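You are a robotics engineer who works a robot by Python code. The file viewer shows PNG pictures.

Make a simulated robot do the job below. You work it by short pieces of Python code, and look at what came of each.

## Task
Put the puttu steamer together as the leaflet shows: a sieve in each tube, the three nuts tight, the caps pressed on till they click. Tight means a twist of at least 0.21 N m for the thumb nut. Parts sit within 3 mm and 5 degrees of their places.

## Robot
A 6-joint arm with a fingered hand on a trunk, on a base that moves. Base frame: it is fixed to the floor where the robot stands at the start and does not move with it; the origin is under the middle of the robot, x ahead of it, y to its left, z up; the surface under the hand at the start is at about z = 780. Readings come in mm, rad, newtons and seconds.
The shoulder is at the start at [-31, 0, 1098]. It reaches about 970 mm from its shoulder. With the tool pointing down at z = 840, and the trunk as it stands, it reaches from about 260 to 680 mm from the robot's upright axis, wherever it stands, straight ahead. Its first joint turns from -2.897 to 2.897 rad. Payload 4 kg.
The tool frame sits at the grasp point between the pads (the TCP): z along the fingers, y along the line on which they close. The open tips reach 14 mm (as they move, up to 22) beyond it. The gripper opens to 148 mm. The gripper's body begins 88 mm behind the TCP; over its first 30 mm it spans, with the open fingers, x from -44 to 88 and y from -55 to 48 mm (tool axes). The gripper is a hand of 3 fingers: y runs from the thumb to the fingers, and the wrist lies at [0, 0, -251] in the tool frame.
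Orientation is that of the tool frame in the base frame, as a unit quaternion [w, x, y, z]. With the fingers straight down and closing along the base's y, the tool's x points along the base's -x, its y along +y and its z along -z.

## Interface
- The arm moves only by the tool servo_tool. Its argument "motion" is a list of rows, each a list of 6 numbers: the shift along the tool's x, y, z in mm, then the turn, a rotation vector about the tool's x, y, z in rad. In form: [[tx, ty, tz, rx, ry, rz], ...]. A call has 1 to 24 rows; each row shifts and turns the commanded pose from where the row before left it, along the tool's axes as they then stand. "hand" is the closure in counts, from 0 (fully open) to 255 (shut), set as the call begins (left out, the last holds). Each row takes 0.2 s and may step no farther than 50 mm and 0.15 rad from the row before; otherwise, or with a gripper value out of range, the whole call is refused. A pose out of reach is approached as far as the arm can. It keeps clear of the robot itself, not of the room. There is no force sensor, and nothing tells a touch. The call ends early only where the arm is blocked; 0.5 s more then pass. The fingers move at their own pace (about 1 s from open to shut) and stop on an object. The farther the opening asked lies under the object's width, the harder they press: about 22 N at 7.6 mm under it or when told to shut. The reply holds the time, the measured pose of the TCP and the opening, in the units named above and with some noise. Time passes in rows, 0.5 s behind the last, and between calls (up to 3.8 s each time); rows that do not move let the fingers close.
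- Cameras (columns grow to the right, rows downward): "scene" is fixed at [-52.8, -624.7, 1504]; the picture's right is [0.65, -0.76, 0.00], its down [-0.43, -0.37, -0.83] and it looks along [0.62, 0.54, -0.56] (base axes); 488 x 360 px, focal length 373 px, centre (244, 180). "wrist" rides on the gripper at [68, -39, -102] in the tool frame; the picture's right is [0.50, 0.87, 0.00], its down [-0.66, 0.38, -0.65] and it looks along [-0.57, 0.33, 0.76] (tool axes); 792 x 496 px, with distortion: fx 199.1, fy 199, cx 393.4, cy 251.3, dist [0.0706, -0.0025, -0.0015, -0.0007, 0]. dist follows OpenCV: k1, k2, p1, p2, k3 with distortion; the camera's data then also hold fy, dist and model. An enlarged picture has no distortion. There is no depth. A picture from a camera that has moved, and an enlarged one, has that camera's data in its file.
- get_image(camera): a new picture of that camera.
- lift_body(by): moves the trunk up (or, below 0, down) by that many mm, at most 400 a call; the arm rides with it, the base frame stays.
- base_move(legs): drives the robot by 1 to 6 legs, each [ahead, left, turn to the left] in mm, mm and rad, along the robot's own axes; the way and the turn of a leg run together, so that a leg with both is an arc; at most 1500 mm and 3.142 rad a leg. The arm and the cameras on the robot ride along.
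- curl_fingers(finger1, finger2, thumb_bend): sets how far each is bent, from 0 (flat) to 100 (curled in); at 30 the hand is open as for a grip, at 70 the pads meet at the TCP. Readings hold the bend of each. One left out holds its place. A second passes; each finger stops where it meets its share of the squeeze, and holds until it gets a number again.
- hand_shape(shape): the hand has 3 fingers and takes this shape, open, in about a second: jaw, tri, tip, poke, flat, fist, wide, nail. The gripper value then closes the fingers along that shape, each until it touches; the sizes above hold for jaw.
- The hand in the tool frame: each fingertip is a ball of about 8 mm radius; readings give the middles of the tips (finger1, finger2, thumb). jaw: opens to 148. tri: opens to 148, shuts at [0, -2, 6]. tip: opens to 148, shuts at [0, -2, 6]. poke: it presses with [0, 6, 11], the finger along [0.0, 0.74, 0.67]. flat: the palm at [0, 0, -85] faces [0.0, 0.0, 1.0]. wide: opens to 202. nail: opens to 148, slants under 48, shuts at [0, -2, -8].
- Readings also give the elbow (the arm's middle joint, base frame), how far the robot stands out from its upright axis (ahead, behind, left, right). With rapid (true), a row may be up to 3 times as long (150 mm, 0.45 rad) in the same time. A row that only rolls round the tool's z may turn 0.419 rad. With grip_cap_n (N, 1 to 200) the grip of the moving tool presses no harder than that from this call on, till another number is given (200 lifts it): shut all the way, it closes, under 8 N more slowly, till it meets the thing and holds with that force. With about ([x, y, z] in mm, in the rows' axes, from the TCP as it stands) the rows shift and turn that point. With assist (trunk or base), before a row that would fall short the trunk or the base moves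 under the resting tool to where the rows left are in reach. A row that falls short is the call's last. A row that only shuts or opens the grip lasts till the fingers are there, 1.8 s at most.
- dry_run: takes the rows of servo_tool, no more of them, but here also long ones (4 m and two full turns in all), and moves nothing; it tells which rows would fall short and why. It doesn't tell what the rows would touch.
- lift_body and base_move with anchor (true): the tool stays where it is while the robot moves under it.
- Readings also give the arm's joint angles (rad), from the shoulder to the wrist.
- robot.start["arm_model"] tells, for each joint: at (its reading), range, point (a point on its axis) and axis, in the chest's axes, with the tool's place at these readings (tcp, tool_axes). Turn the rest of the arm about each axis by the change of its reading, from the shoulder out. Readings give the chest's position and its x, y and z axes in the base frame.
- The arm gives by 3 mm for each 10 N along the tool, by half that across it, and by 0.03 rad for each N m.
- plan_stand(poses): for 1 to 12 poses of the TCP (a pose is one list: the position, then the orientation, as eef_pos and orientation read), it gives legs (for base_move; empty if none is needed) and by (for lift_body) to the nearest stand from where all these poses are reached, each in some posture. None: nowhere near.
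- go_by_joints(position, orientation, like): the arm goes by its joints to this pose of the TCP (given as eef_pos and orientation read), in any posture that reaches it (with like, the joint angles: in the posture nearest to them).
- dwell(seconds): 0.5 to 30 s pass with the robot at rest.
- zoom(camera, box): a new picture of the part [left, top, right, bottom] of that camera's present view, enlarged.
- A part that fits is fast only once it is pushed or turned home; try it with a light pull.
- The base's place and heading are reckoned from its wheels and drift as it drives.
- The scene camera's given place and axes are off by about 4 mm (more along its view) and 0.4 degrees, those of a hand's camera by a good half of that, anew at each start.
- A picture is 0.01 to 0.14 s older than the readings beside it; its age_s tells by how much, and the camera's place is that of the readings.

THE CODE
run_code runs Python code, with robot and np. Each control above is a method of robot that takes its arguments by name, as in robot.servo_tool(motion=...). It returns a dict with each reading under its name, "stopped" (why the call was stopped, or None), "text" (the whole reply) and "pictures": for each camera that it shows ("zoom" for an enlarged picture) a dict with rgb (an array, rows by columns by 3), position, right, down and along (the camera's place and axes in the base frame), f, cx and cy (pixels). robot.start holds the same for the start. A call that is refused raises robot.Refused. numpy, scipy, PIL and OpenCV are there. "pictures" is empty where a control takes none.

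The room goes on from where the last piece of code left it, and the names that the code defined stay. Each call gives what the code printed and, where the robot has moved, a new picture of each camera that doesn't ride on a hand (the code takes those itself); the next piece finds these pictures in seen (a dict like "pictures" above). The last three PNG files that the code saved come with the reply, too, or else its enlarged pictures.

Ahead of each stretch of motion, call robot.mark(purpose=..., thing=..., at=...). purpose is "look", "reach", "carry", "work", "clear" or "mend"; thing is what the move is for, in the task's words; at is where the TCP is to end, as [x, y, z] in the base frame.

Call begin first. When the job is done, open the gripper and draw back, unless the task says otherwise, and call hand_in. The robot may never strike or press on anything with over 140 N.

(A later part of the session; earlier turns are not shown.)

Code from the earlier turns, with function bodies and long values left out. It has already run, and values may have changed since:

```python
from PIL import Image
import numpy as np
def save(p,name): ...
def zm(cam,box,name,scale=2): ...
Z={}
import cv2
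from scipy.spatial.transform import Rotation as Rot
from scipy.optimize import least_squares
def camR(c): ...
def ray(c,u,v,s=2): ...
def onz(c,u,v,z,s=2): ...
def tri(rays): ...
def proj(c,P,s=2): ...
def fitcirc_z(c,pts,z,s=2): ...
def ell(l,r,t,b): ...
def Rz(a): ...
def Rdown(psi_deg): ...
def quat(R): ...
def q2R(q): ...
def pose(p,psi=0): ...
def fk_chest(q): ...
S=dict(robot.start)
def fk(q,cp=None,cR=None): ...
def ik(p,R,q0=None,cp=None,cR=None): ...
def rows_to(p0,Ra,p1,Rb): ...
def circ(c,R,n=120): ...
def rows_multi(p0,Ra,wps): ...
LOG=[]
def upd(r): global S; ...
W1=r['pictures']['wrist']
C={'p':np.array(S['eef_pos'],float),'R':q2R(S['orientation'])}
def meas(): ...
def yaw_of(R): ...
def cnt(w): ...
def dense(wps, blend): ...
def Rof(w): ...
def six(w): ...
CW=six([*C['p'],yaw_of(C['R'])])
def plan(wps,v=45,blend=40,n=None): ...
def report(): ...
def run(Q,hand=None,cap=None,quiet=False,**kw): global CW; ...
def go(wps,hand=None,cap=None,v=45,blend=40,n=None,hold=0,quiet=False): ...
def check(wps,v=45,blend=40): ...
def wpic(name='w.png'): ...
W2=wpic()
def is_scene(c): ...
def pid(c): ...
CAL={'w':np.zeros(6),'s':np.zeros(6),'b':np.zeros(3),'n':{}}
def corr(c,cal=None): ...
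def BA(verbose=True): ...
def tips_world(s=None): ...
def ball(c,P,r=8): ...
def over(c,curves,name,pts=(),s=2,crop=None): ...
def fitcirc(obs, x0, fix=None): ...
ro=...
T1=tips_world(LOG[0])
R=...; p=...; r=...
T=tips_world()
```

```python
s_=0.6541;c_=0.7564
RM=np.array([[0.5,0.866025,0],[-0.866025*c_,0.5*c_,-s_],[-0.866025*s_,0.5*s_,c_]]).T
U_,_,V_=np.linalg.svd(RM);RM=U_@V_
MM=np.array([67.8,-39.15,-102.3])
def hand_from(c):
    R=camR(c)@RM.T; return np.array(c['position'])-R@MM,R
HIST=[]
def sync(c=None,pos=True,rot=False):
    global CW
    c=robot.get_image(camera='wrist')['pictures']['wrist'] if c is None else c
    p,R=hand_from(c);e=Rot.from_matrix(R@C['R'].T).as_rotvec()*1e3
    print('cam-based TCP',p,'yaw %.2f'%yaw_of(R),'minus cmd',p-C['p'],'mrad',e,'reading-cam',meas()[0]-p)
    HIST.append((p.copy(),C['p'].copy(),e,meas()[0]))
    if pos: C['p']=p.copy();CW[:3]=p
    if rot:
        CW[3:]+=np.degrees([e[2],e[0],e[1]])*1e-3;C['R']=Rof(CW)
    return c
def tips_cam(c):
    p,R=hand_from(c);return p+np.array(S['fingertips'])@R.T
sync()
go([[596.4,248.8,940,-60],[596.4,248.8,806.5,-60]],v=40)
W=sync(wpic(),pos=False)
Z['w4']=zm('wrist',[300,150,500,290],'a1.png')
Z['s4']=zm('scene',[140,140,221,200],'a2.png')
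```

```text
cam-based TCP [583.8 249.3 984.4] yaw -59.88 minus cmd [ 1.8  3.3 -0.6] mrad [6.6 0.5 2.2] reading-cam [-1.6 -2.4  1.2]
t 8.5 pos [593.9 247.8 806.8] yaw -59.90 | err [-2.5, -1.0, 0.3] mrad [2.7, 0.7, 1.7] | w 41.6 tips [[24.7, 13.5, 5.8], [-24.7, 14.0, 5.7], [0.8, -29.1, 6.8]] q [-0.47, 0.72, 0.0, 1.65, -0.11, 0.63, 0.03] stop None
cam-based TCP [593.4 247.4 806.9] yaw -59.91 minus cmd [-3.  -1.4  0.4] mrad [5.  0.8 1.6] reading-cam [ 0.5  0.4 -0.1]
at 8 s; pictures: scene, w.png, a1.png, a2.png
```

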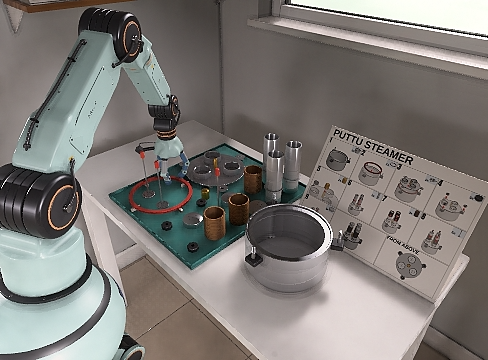

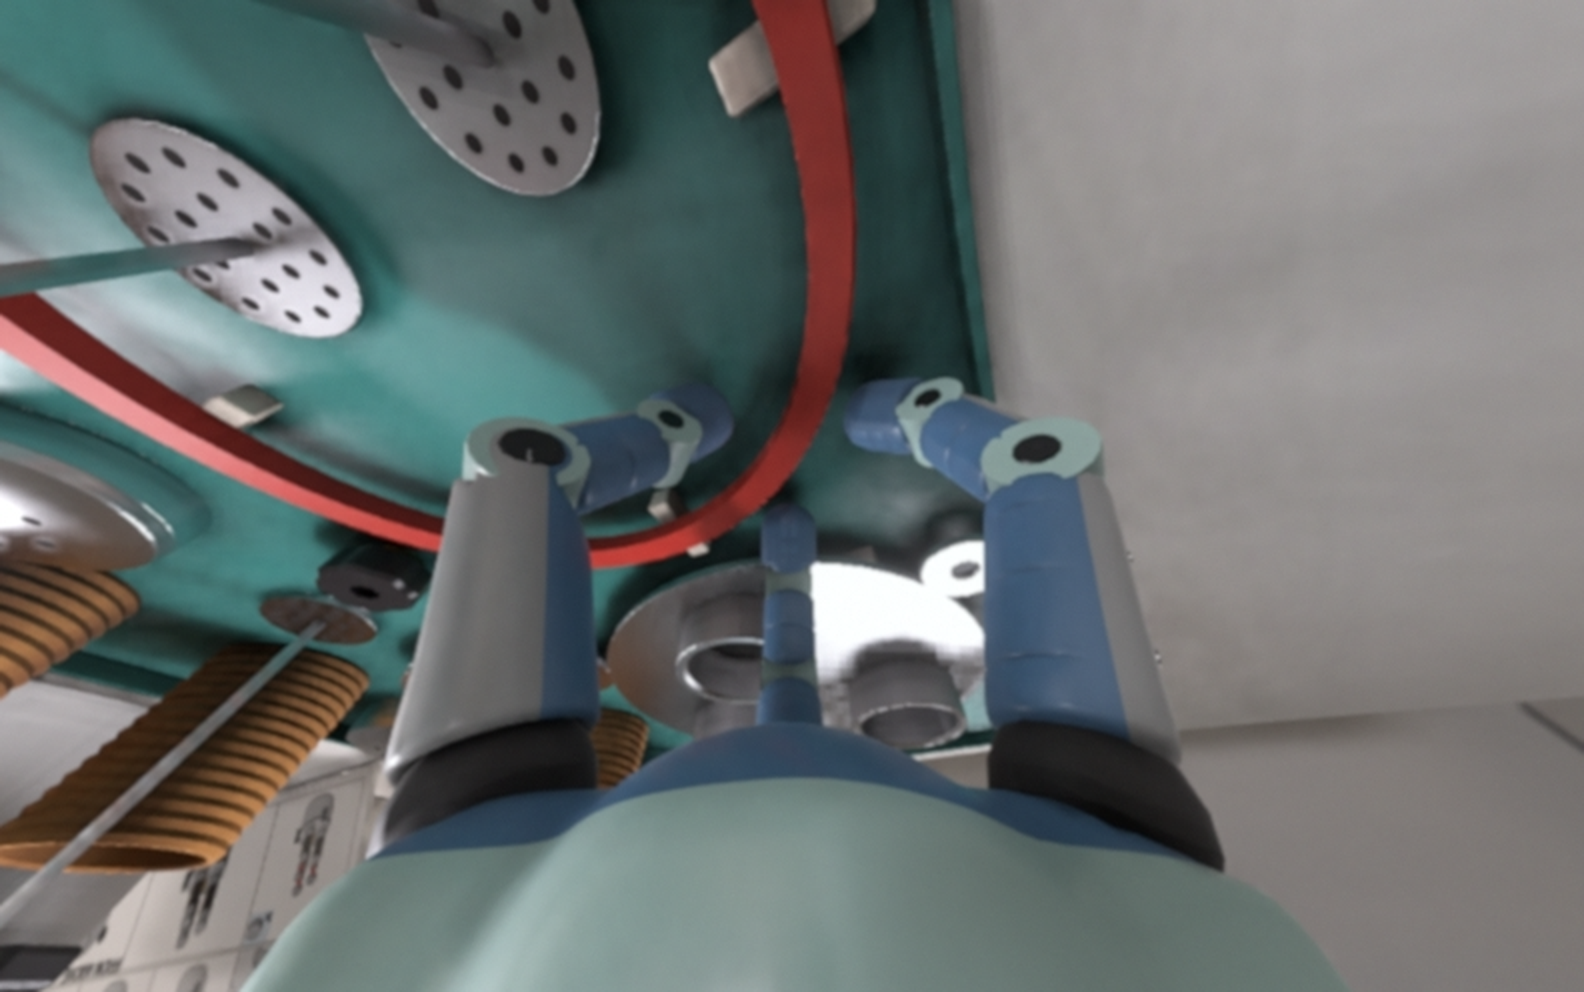

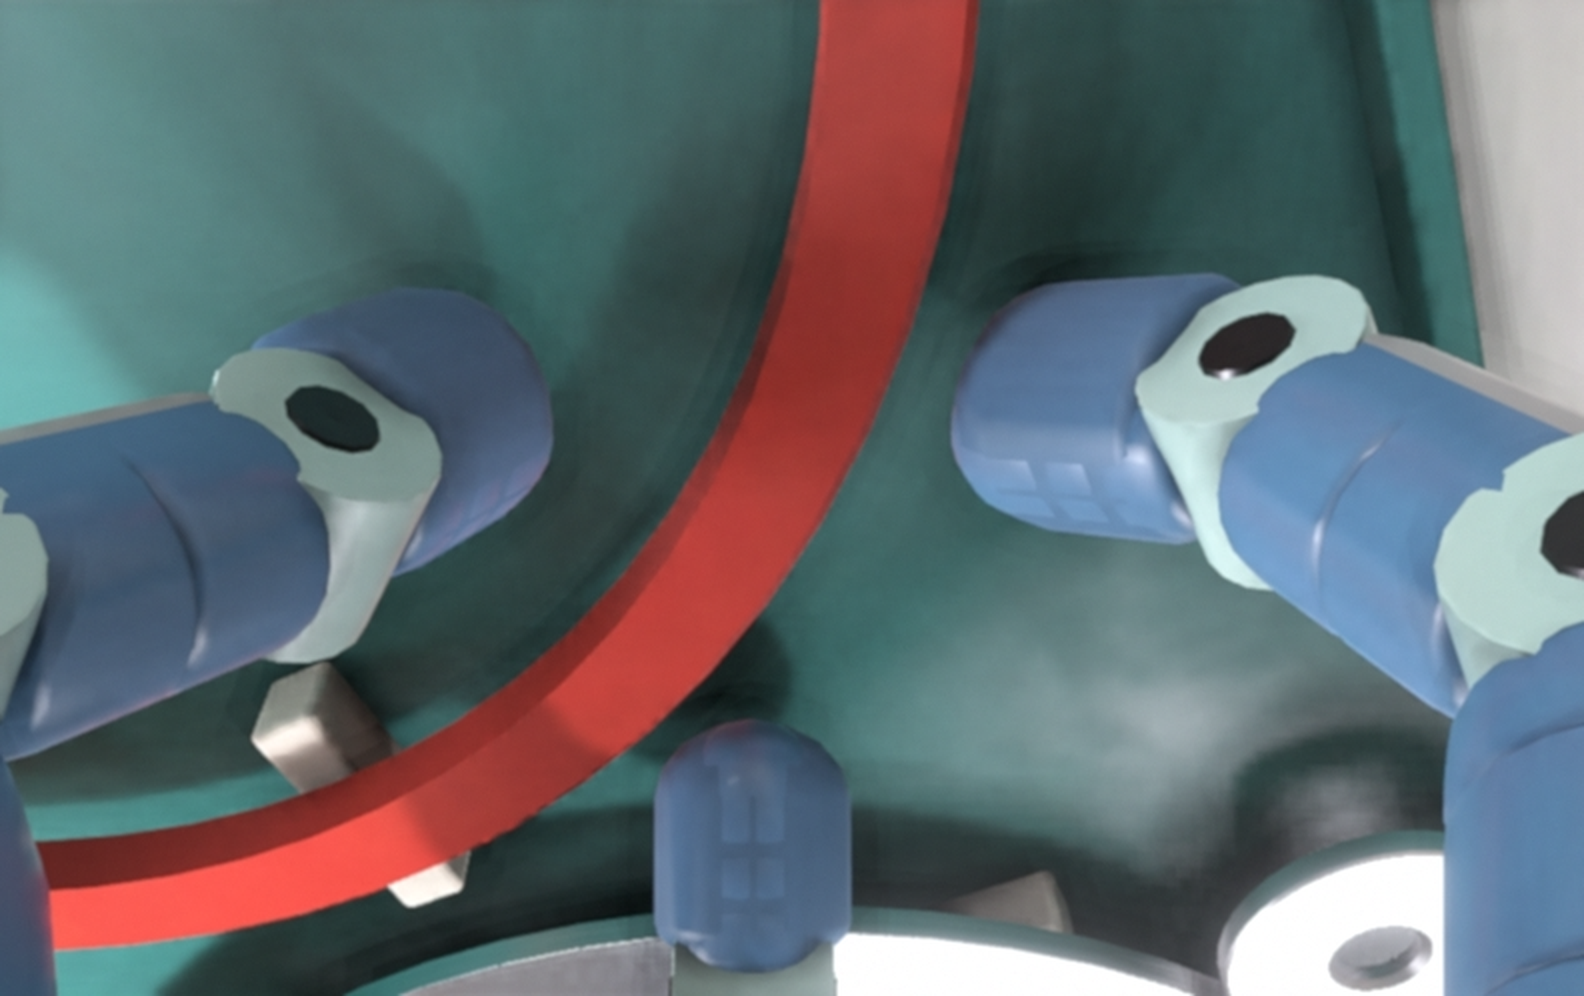

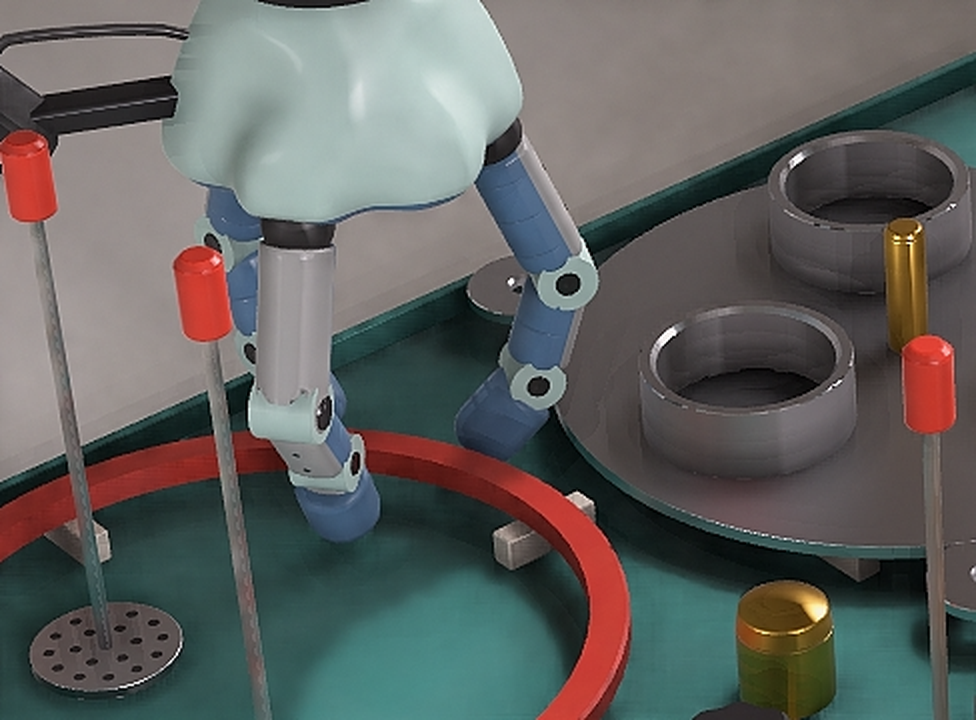

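```python
Z['W4']=W
o=fitcirc([(Z['w4'],[(965,100),(923,280),(850,460),(760,615),(630,750),(480,845),(300,915),(60,950)]),(W,[(829,5),(846,150),(853,250),(300,510),(150,430),(5,335)])],[511,200,802,99.3],fix={3:99.3});print(o)
i_=fitcirc([(Z['w4'],[(822,100),(790,280),(730,435),(655,580),(550,690),(400,795),(250,852),(60,890)])],[511,200,802,89.1],fix={3:89.1,2:o[0][2]});print(i_)
T=tips_cam(W);print(T)
over(Z['w4'],[ball(corr(Z['w4']),t) for t in T]+[circ(ro[0][:3],99.3,600),circ(ro[0][:3],89.1,600)],'a1.png',T)
over(Z['s4'],[ball(corr(Z['s4']),t) for t in T]+[circ(ro[0][:3],99.3,600)],'a2.png',T)
for L in LOG[0:1]+LOG[-2:]:
    p,R=fk(np.array(L['joint angles']),np.array(L['chest position']),np.array(L['chest axes']).T);print(p,L['eef_pos'],Rot.from_matrix(R@q2R(L['orientation']).T).as_rotvec()*1e3,L['chest position'])
```

```text
(array([510.8, 197.8, 802.5,  99.3]), array([ 0.1, -0.1, -0.5, -0.1, -0.2, -0.6, -0.3, -0.1,  1.4, -0.2, -0.1,  3.6, -0.4, -2.6]))
(array([510.3, 197.7, 802.5,  89.1]), array([ 0.3,  0.2, -0.4,  0.2, -0.3, -0.2, -0.3,  0.6]))
[[592.7 275.5 801.2]
 [617.9 233.1 801.1]
 [567.8 233.5 800. ]]
[ 478.6  223.1 1151. ] [478.7, 223.2, 1151.8] [ 1.5 -0.4  0.6] [79.6, -0.1, 1102.0]
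[583.3 248.4 985.4] [582.2, 246.9, 985.6] [-0.2 -0.1 -0.1] [81.0, 2.1, 1102.9]
[594.3 248.  806.4] [593.9, 247.8, 806.8] [0.7 0.6 0.2] [80.9, 2.1, 1102.9]
at 8 s; pictures: a1.png, a2.png
```

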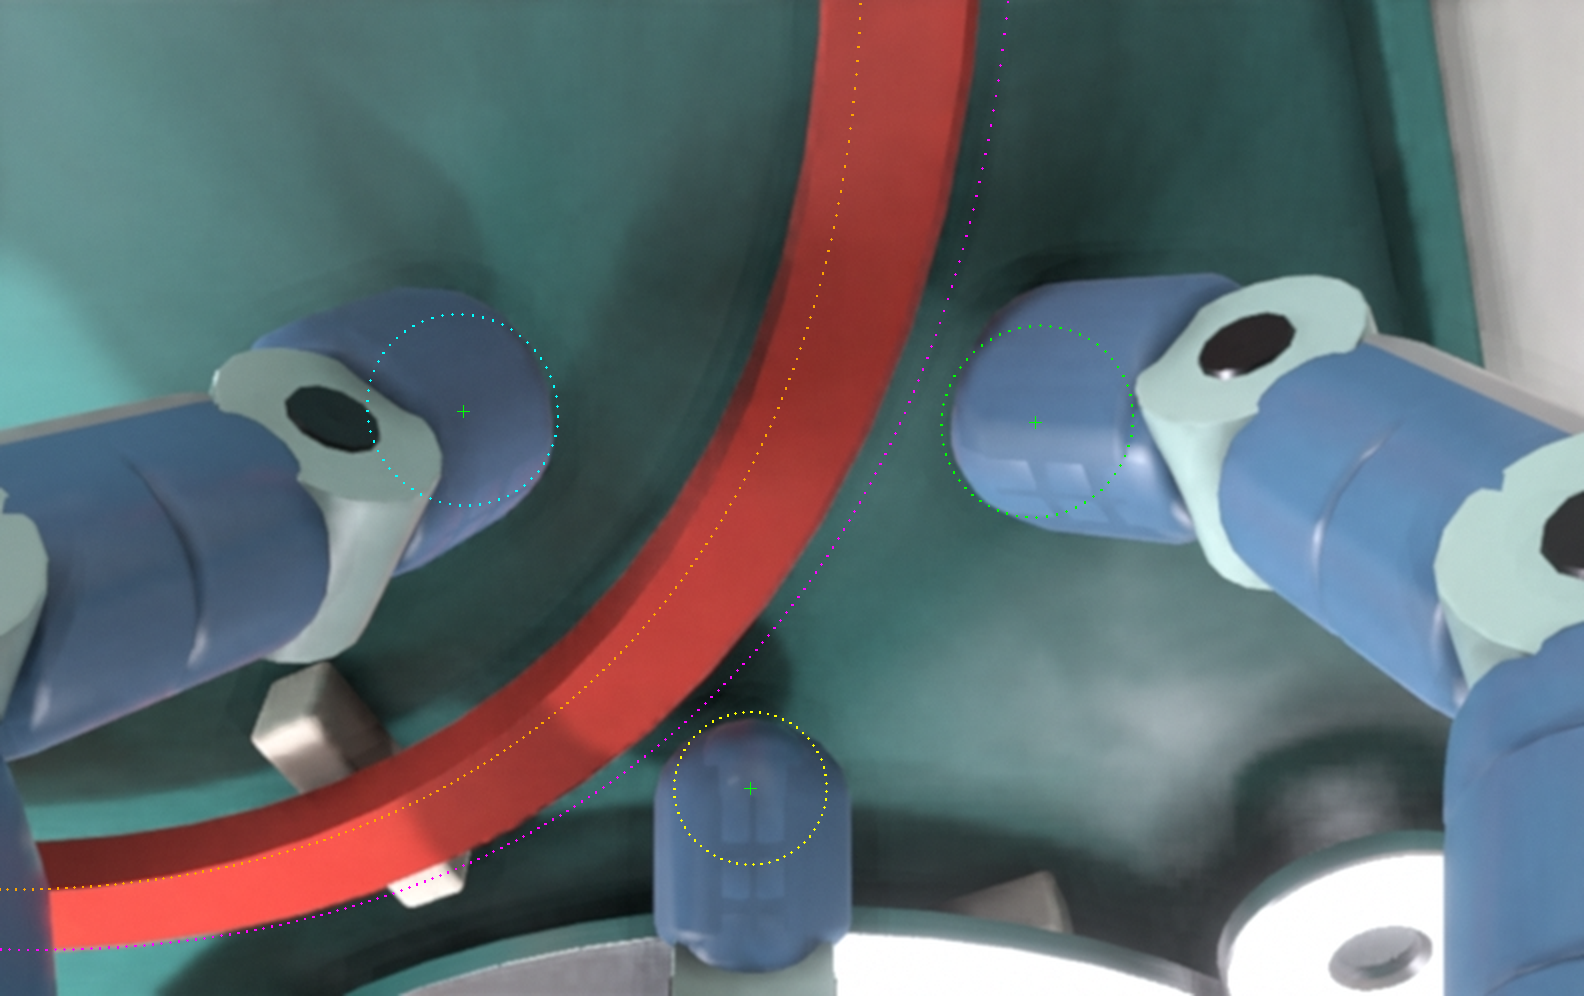

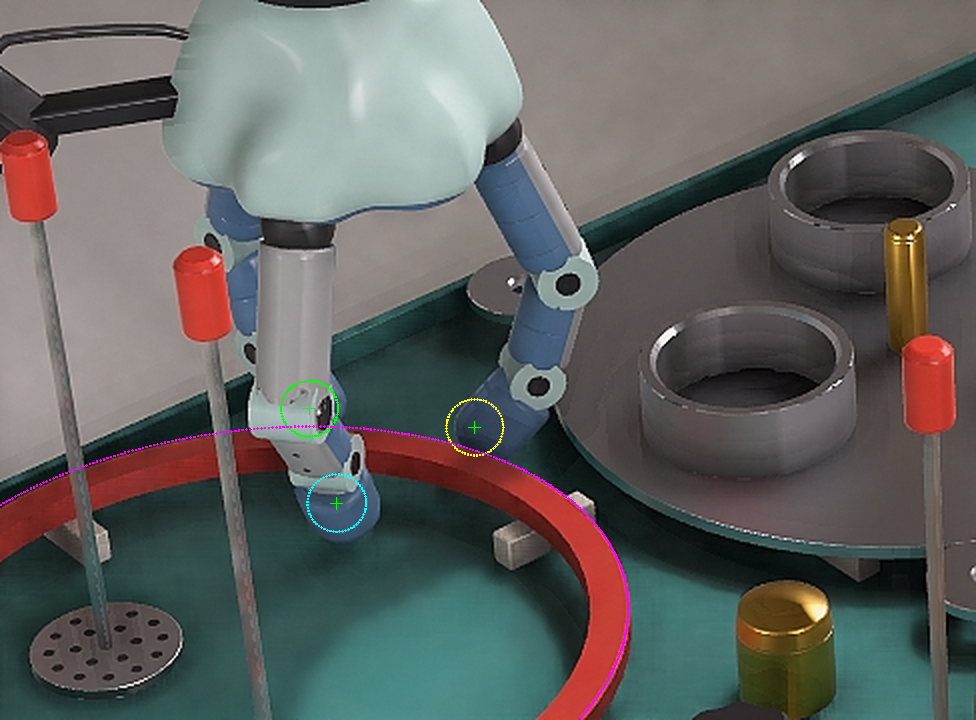

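```python
def rel(dx=0,dy=0,dz=0,dpsi=0,tx=0,ty=0): return CW+np.array([dx,dy,dz,dpsi,tx,ty])
def grip(hand,cap=None,n=1,quiet=False): return run(np.array([CW]*n),hand=hand,cap=cap,quiet=quiet)
go([rel(1.2,0.7,-1.5)],n=1)
grip(255)
robot.mark(purpose='carry',thing='gasket ring',at=[650,-255,900])
go([rel(0,0,30)],v=15)
W=sync(wpic(),pos=False)
Z['s5']=zm('scene',[120,135,221,215],'a2.png')
```

```text
t 9.0 pos [596.1 248.3 804.9] yaw -59.90 | err [-1.5, -1.2, -0.1] mrad [2.7, 0.7, 1.7] | w 41.6 tips [[24.7, 13.5, 5.8], [-24.7, 14.0, 5.7], [0.8, -29.1, 6.8]] q [-0.47, 0.73, 0.0, 1.64, -0.11, 0.63, 0.03] stop None
t 10.7 pos [595.9 248.1 805.1] yaw -59.90 | err [-1.7, -1.4, 0.1] mrad [4.5, -0.3, 1.7] | w 9.5 tips [[8.1, 4.4, 7.3], [-10.2, 6.0, 6.1], [-0.1, -17.1, 7.1]] q [-0.47, 0.73, 0.0, 1.64, -0.11, 0.63, 0.03] stop None
t 11.7 pos [595.1 247.5 835.8] yaw -59.90 | err [-2.5, -2.0, 0.8] mrad [5.2, -3.0, 1.7] | w 9.5 tips [[5.1, 4.0, 4.4], [-5.7, 4.1, 4.0], [-0.1, -15.0, 6.6]] q [-0.47, 0.67, 0.0, 1.66, -0.1, 0.68, 0.02] stop None
cam-based TCP [595.  249.  835.1] yaw -59.84 minus cmd [-2.6 -0.5  0.1] mrad [ 6.4 -1.7  2.8] reading-cam [ 0.1 -1.5  0.7]
at 12 s; pictures: scene, w.png, a2.png
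```

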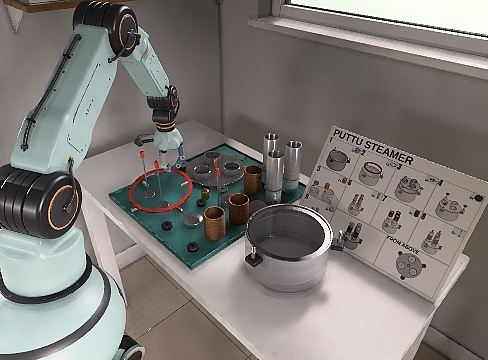

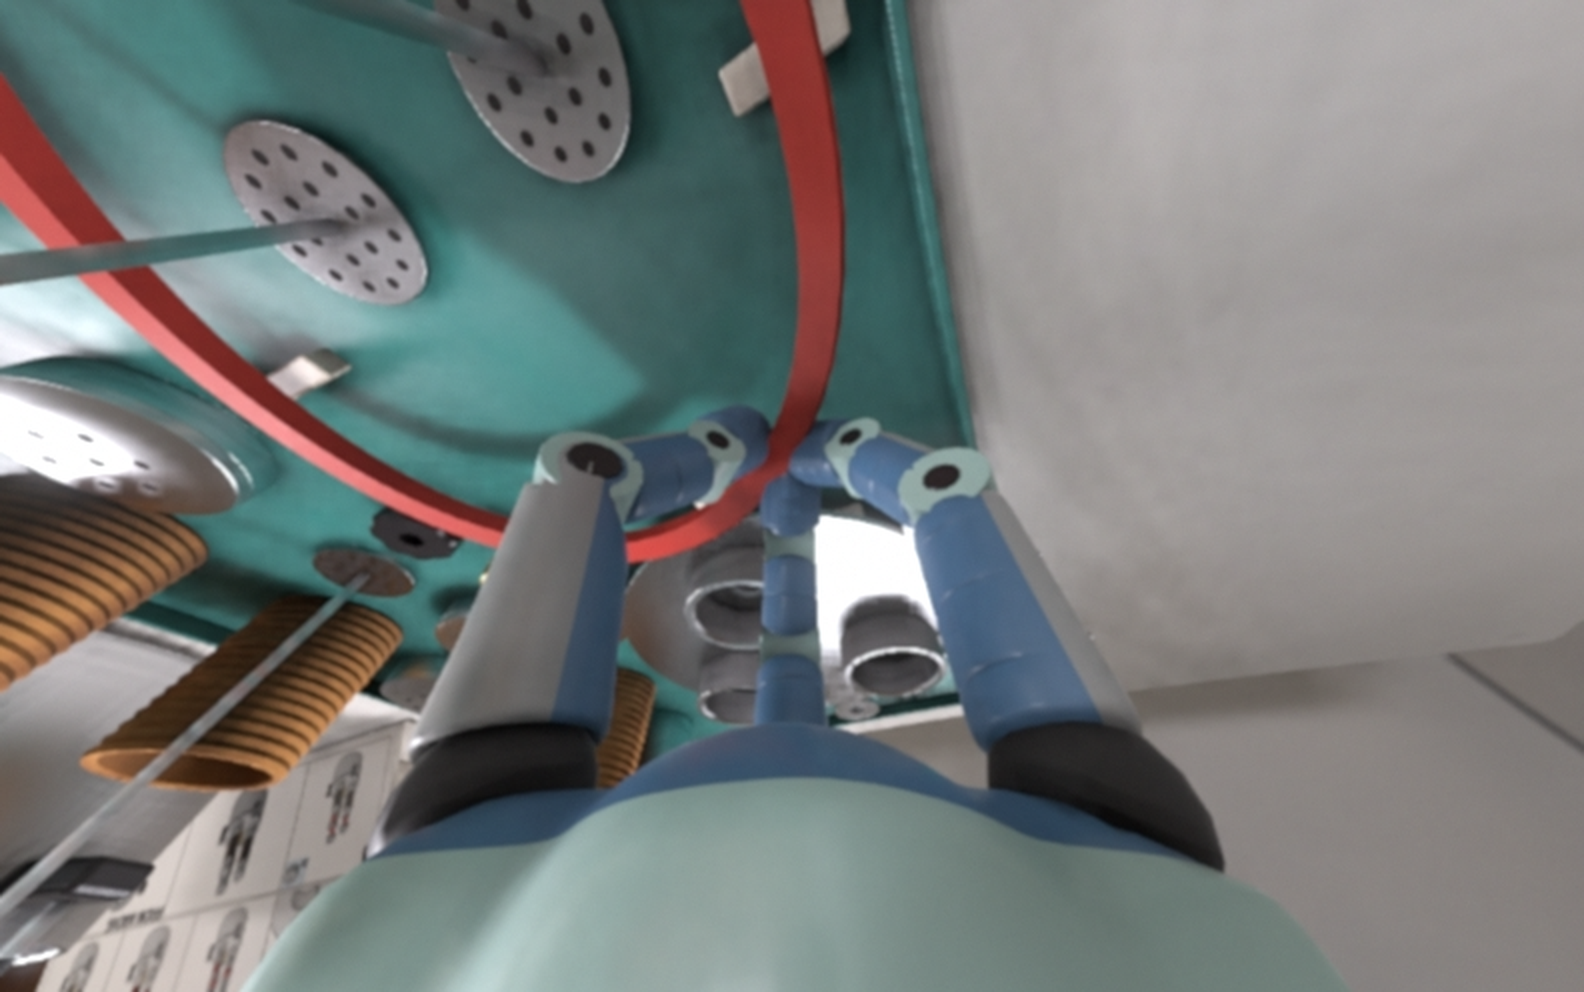

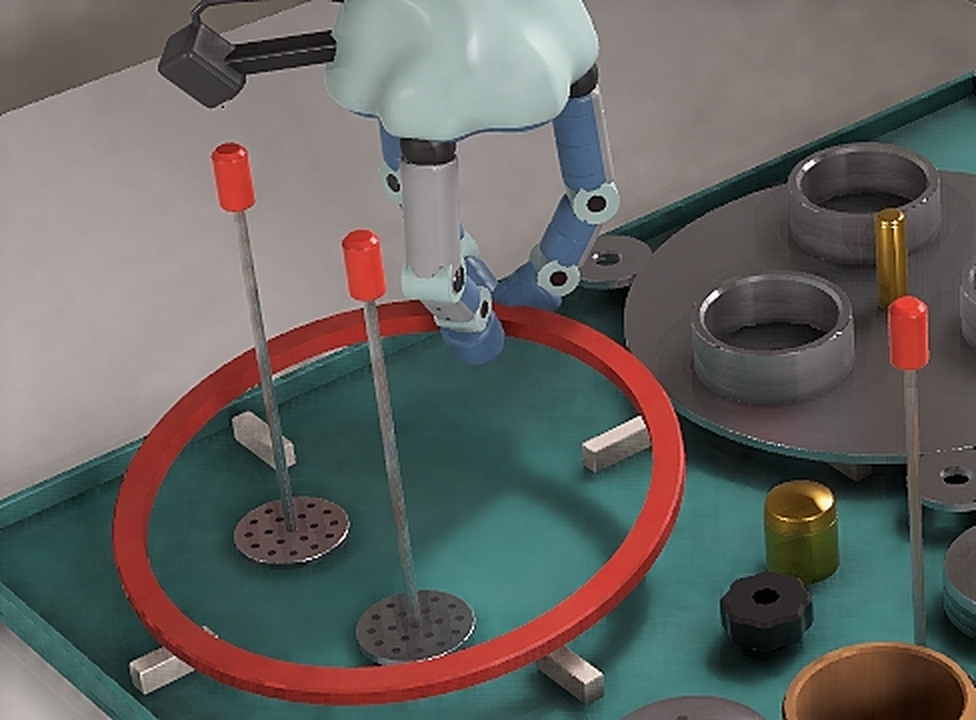

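```python
Z['W5']=W
Z['w5']=zm('wrist',[330,180,462,280],'a1.png')
Z['s5b']=zm('scene',[150,150,190,180],'a2.png')
def ring3d(x,R,n=200,dz=0):
    Rm=Rot.from_rotvec([x[3],x[4],0]).as_matrix();return circ([0,0,dz],R,n)@Rm.T+x[:3]
def fitring(obs,x0):
    rays=[(ray(corr(c),u,v),R,dz) for c,R,dz,pts in obs for u,v in pts]
    def f(x):
        nrm=Rot.from_rotvec([x[3],x[4],0]).apply([0,0,1]);e=[]
        for (o,d),R,dz in rays:
            c0=x[:3]+nrm*dz;P=o+d*((c0-o)@nrm)/(d@nrm);e.append(np.linalg.norm(P-c0)-R)
        return np.array(e)
    s=least_squares(f,x0,x_scale=[1,1,1,.01,.01]);return s.x,np.round(s.fun,1)
x,e=fitring([(Z['s5'],99.3,0,[(113,530),(686,470),(400,300),(200,371),(600,337),(135,455)]),(Z['s5'],89.1,0,[(147,545),(380,668),(250,651),(560,612),(651,480)]),(W,99.3,0,[(812,10),(838,150),(840,280),(825,385),(640,562),(400,515),(200,392),(5,200)])],[511,200,820,0,0])
print(x[:3],np.degrees(x[3:]),e)
over(Z['s5'],[ring3d(x,99.3),ring3d(x,89.1)],'a3.png')
```

```text
[510.9 196.6 820.6] [ 4.5 -8. ] [-0.4  1.  -0.6  2.9 -2.6 -1.  -1.   0.7 -0.1  2.5 -0.6  2.   1.8  0.6  0.4 -0.7  1.5  2.5 -1.9]
at 12 s; pictures: a1.png, a2.png, a3.png
```

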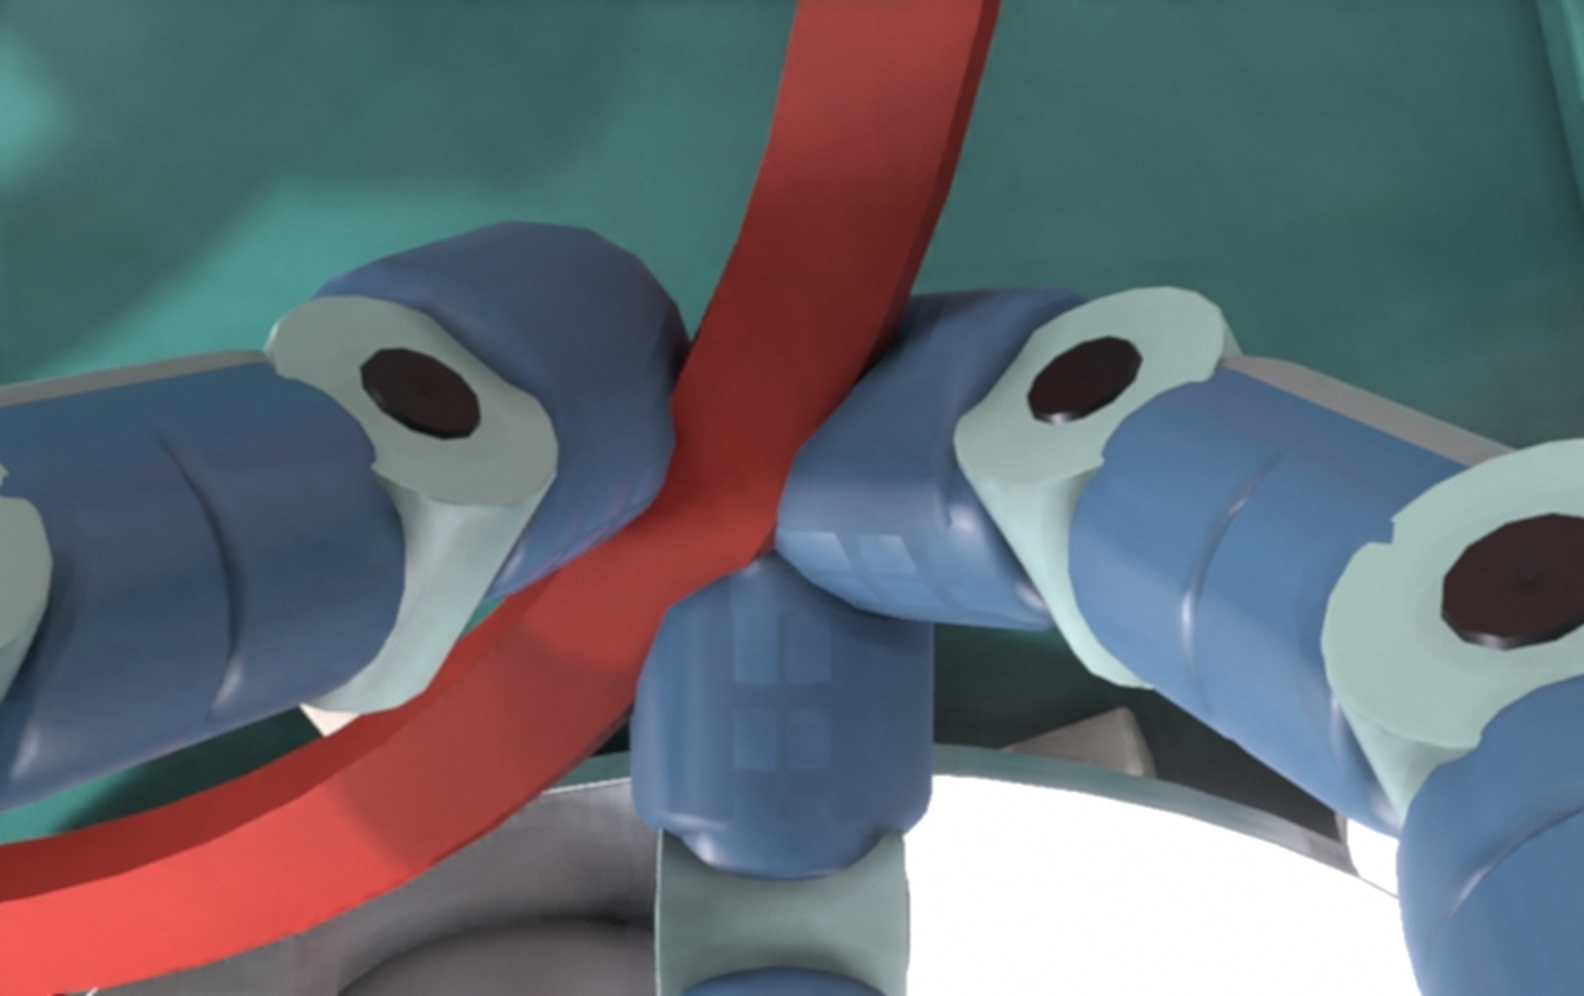

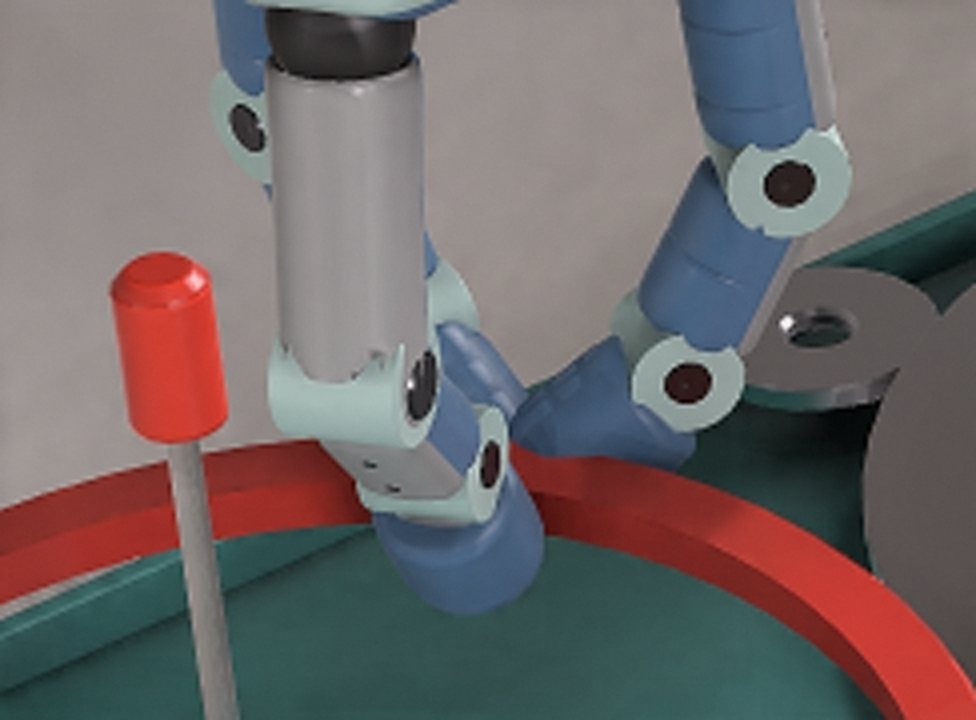

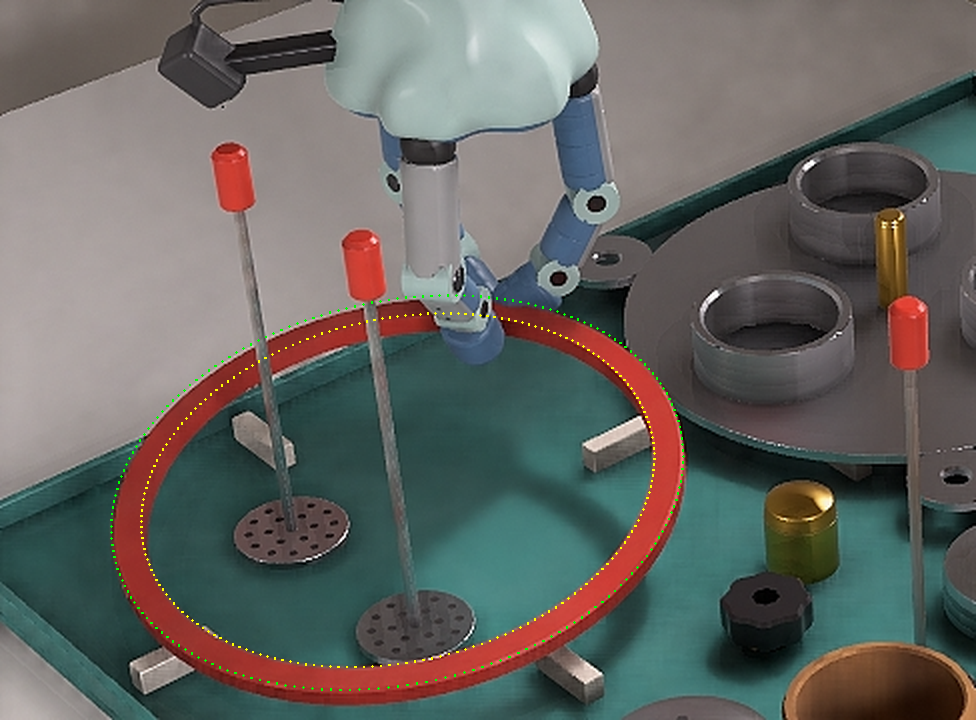

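```python
def redmask(c):
    a=np.asarray(c['rgb']).astype(float);return (a[...,0]>1.8*a[...,1])&(a[...,0]>1.8*a[...,2])&(a[...,0]>50)
go([rel(0,0,25)],v=10)
W6=sync(wpic(),pos=False)
Z['s6']=zm('scene',[120,135,221,215],'a2.png')
a=np.zeros((496,792,3),np.uint8);a[...,0]=redmask(Z['W5'])*255;a[...,1]=redmask(W6)*255
Image.fromarray(a).resize((1584,992)).save('a3.png')
```

```text
t 12.8 pos [596.1 247.9 859.4] yaw -59.84 | err [-1.5, -1.6, -0.6] mrad [2.0, 3.5, 2.7] | w 9.5 tips [[5.1, 4.0, 4.4], [-5.7, 4.1, 4.0], [-0.1, -15.0, 6.6]] q [-0.48, 0.62, 0.0, 1.65, -0.1, 0.74, 0.02] stop None
cam-based TCP [597.1 250.2 859.7] yaw -59.79 minus cmd [-0.5  0.7 -0.3] mrad [0.9 2.7 3.6] reading-cam [-1.  -2.3 -0.3]
at 13 s; pictures: scene, w.png, a2.png, a3.png
```

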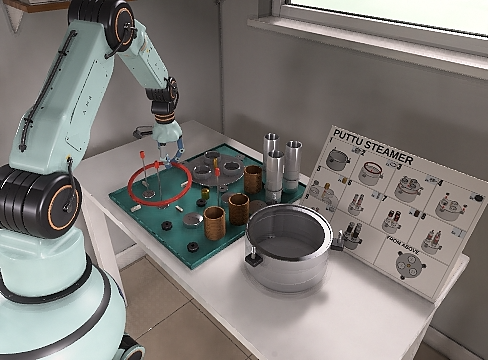

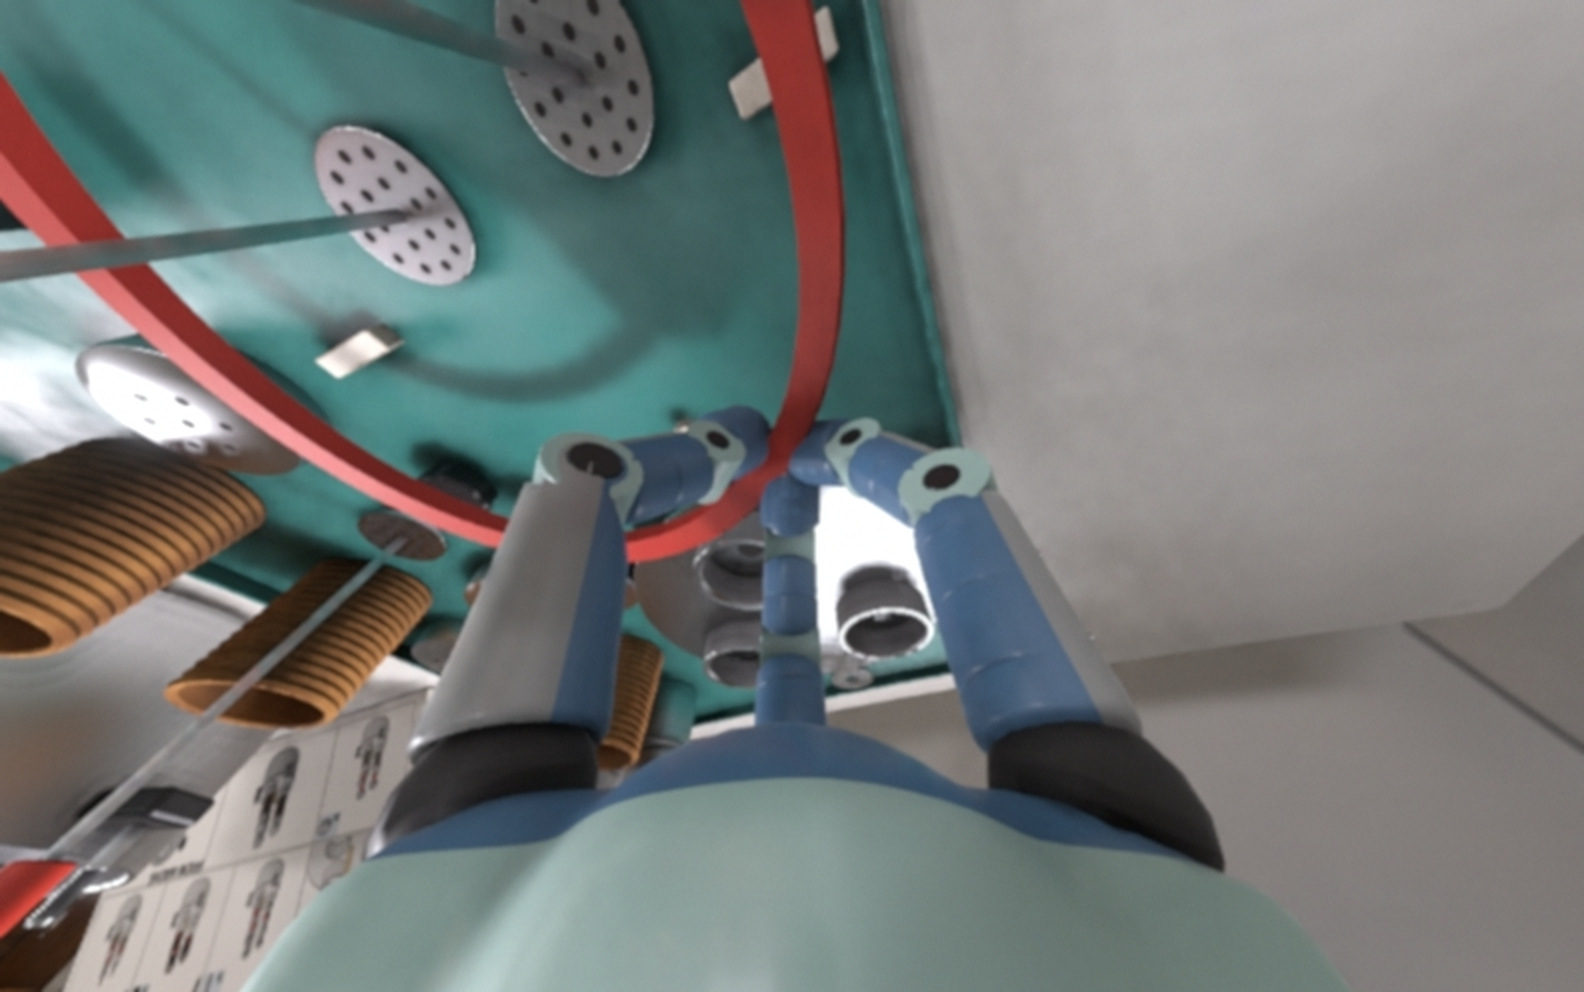

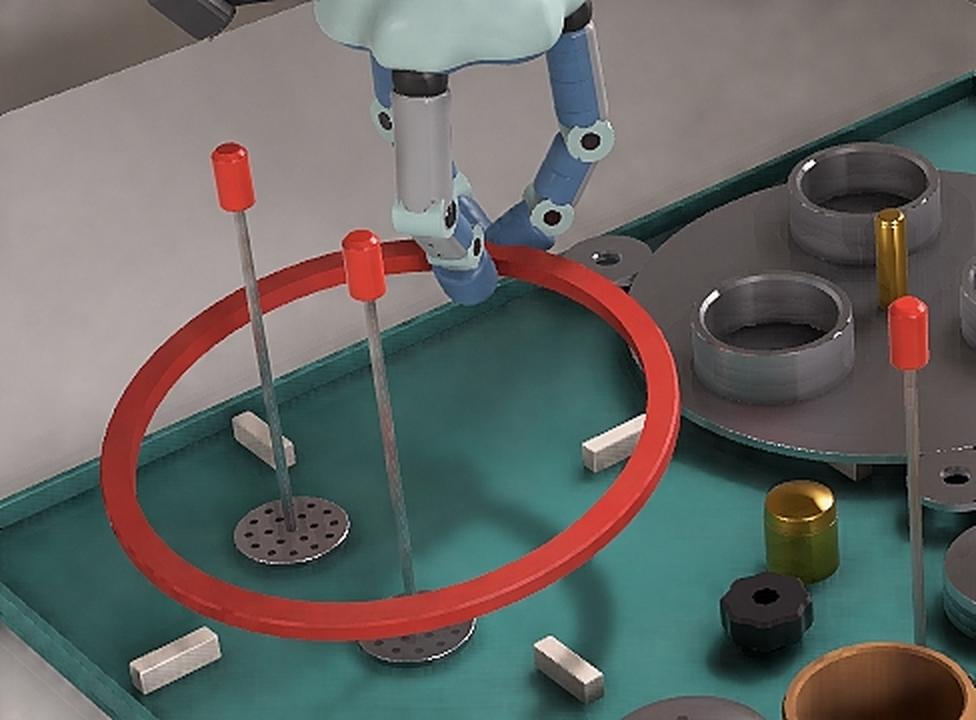

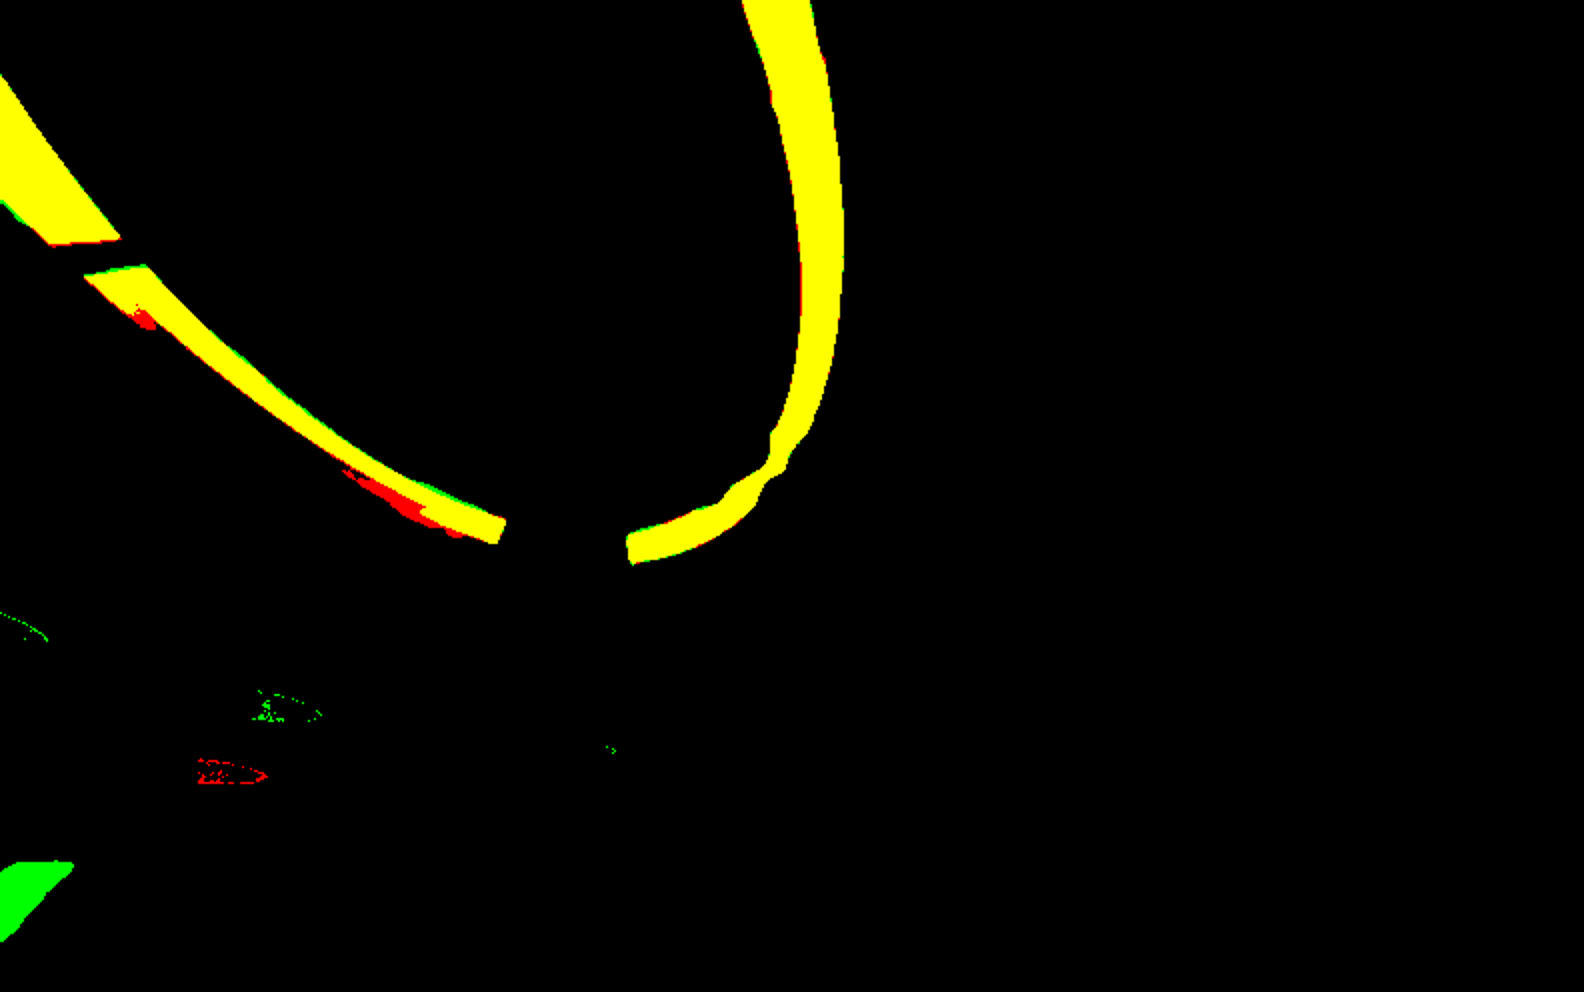

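```python
from scipy.spatial import cKDTree
def red_edges(c,s=2):
    a=np.asarray(c['rgb']).astype(np.float32);a=cv2.resize(a,None,fx=s,fy=s,interpolation=cv2.INTER_CUBIC)
    m=((a[...,0]-np.maximum(a[...,1],a[...,2]))/(a.sum(2)+1)>0.11).astype(np.uint8)
    m=cv2.morphologyEx(m,cv2.MORPH_OPEN,np.ones((5,5)))
    cs,_=cv2.findContours(m,cv2.RETR_LIST,cv2.CHAIN_APPROX_NONE)
    P=np.vstack([k[:,0,:] for k in cs if len(k)>150]).astype(float)+.5
    h,w=m.shape;return P[(P[:,0]>3)&(P[:,0]<w-3)&(P[:,1]>3)&(P[:,1]<h-3)][::4]
def curve_dist(P,Q):
    t=cKDTree(Q);d,i=t.query(P);i=np.clip(i,1,len(Q)-2);T=Q[i+1]-Q[i-1];T/=np.linalg.norm(T,axis=1)[:,None]+1e-9
    E=P-Q[i];n=E[:,0]*T[:,1]-E[:,1]*T[:,0];return np.where(d>12,d,n)
def fit_ring_sil(views,x0,H=7.5):
    data=[(corr(c),red_edges(c)) for c in views]
    def f(x):
        out=[]
        for c,P in data:
            D=[]
            for R in (99.3,89.1):
                for dz in (0,-x[5]):
                    Q3=ring3d(x,R,1500,dz);ok=((Q3-c['position'])@c['along'])>25
                    D.append(curve_dist(P,proj(c,Q3[ok])))
            D=np.array(D);out.append(D[np.abs(D).argmin(0),np.arange(len(P))])
        return np.r_[np.concatenate(out),(x[5]-H)*3]
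    s=least_squares(f,np.r_[x0[:5],H],loss='cauchy',f_scale=2,x_scale=[1,1,1,.01,.01,1]);return s.x,np.median(np.abs(s.fun))
x0=np.r_[x[:3]+[2,1,24.5],x[3:5]]
for vs in ([W6],[Z['s6']],[W6,Z['s6']]):
    xr,e=fit_ring_sil(vs,x0);print(xr[:3],np.degrees(xr[3:5]),xr[5],e)
over(W6,[ring3d(xr,R,500,dz) for R in (99.3,89.1) for dz in (0,-xr[5])],'a1.png')
over(Z['s6'],[ring3d(xr,R,300,dz) for R in (99.3,89.1) for dz in (0,-xr[5])],'a2.png')
Z['pot2']=zm('scene',[238,195,346,275],'a3.png',3)
```

```text
[512.2 199.7 846.1] [ 4.1 -8.1] 7.3670569706153985 4.102543231269662
[512.  198.4 845.3] [ 3.6 -8. ] 7.3708871510885485 0.9819865408413039
[512.7 198.4 845.4] [ 4.3 -7.7] 7.381896933248245 2.844634673779667
at 13 s; pictures: a1.png, a2.png, a3.png
```

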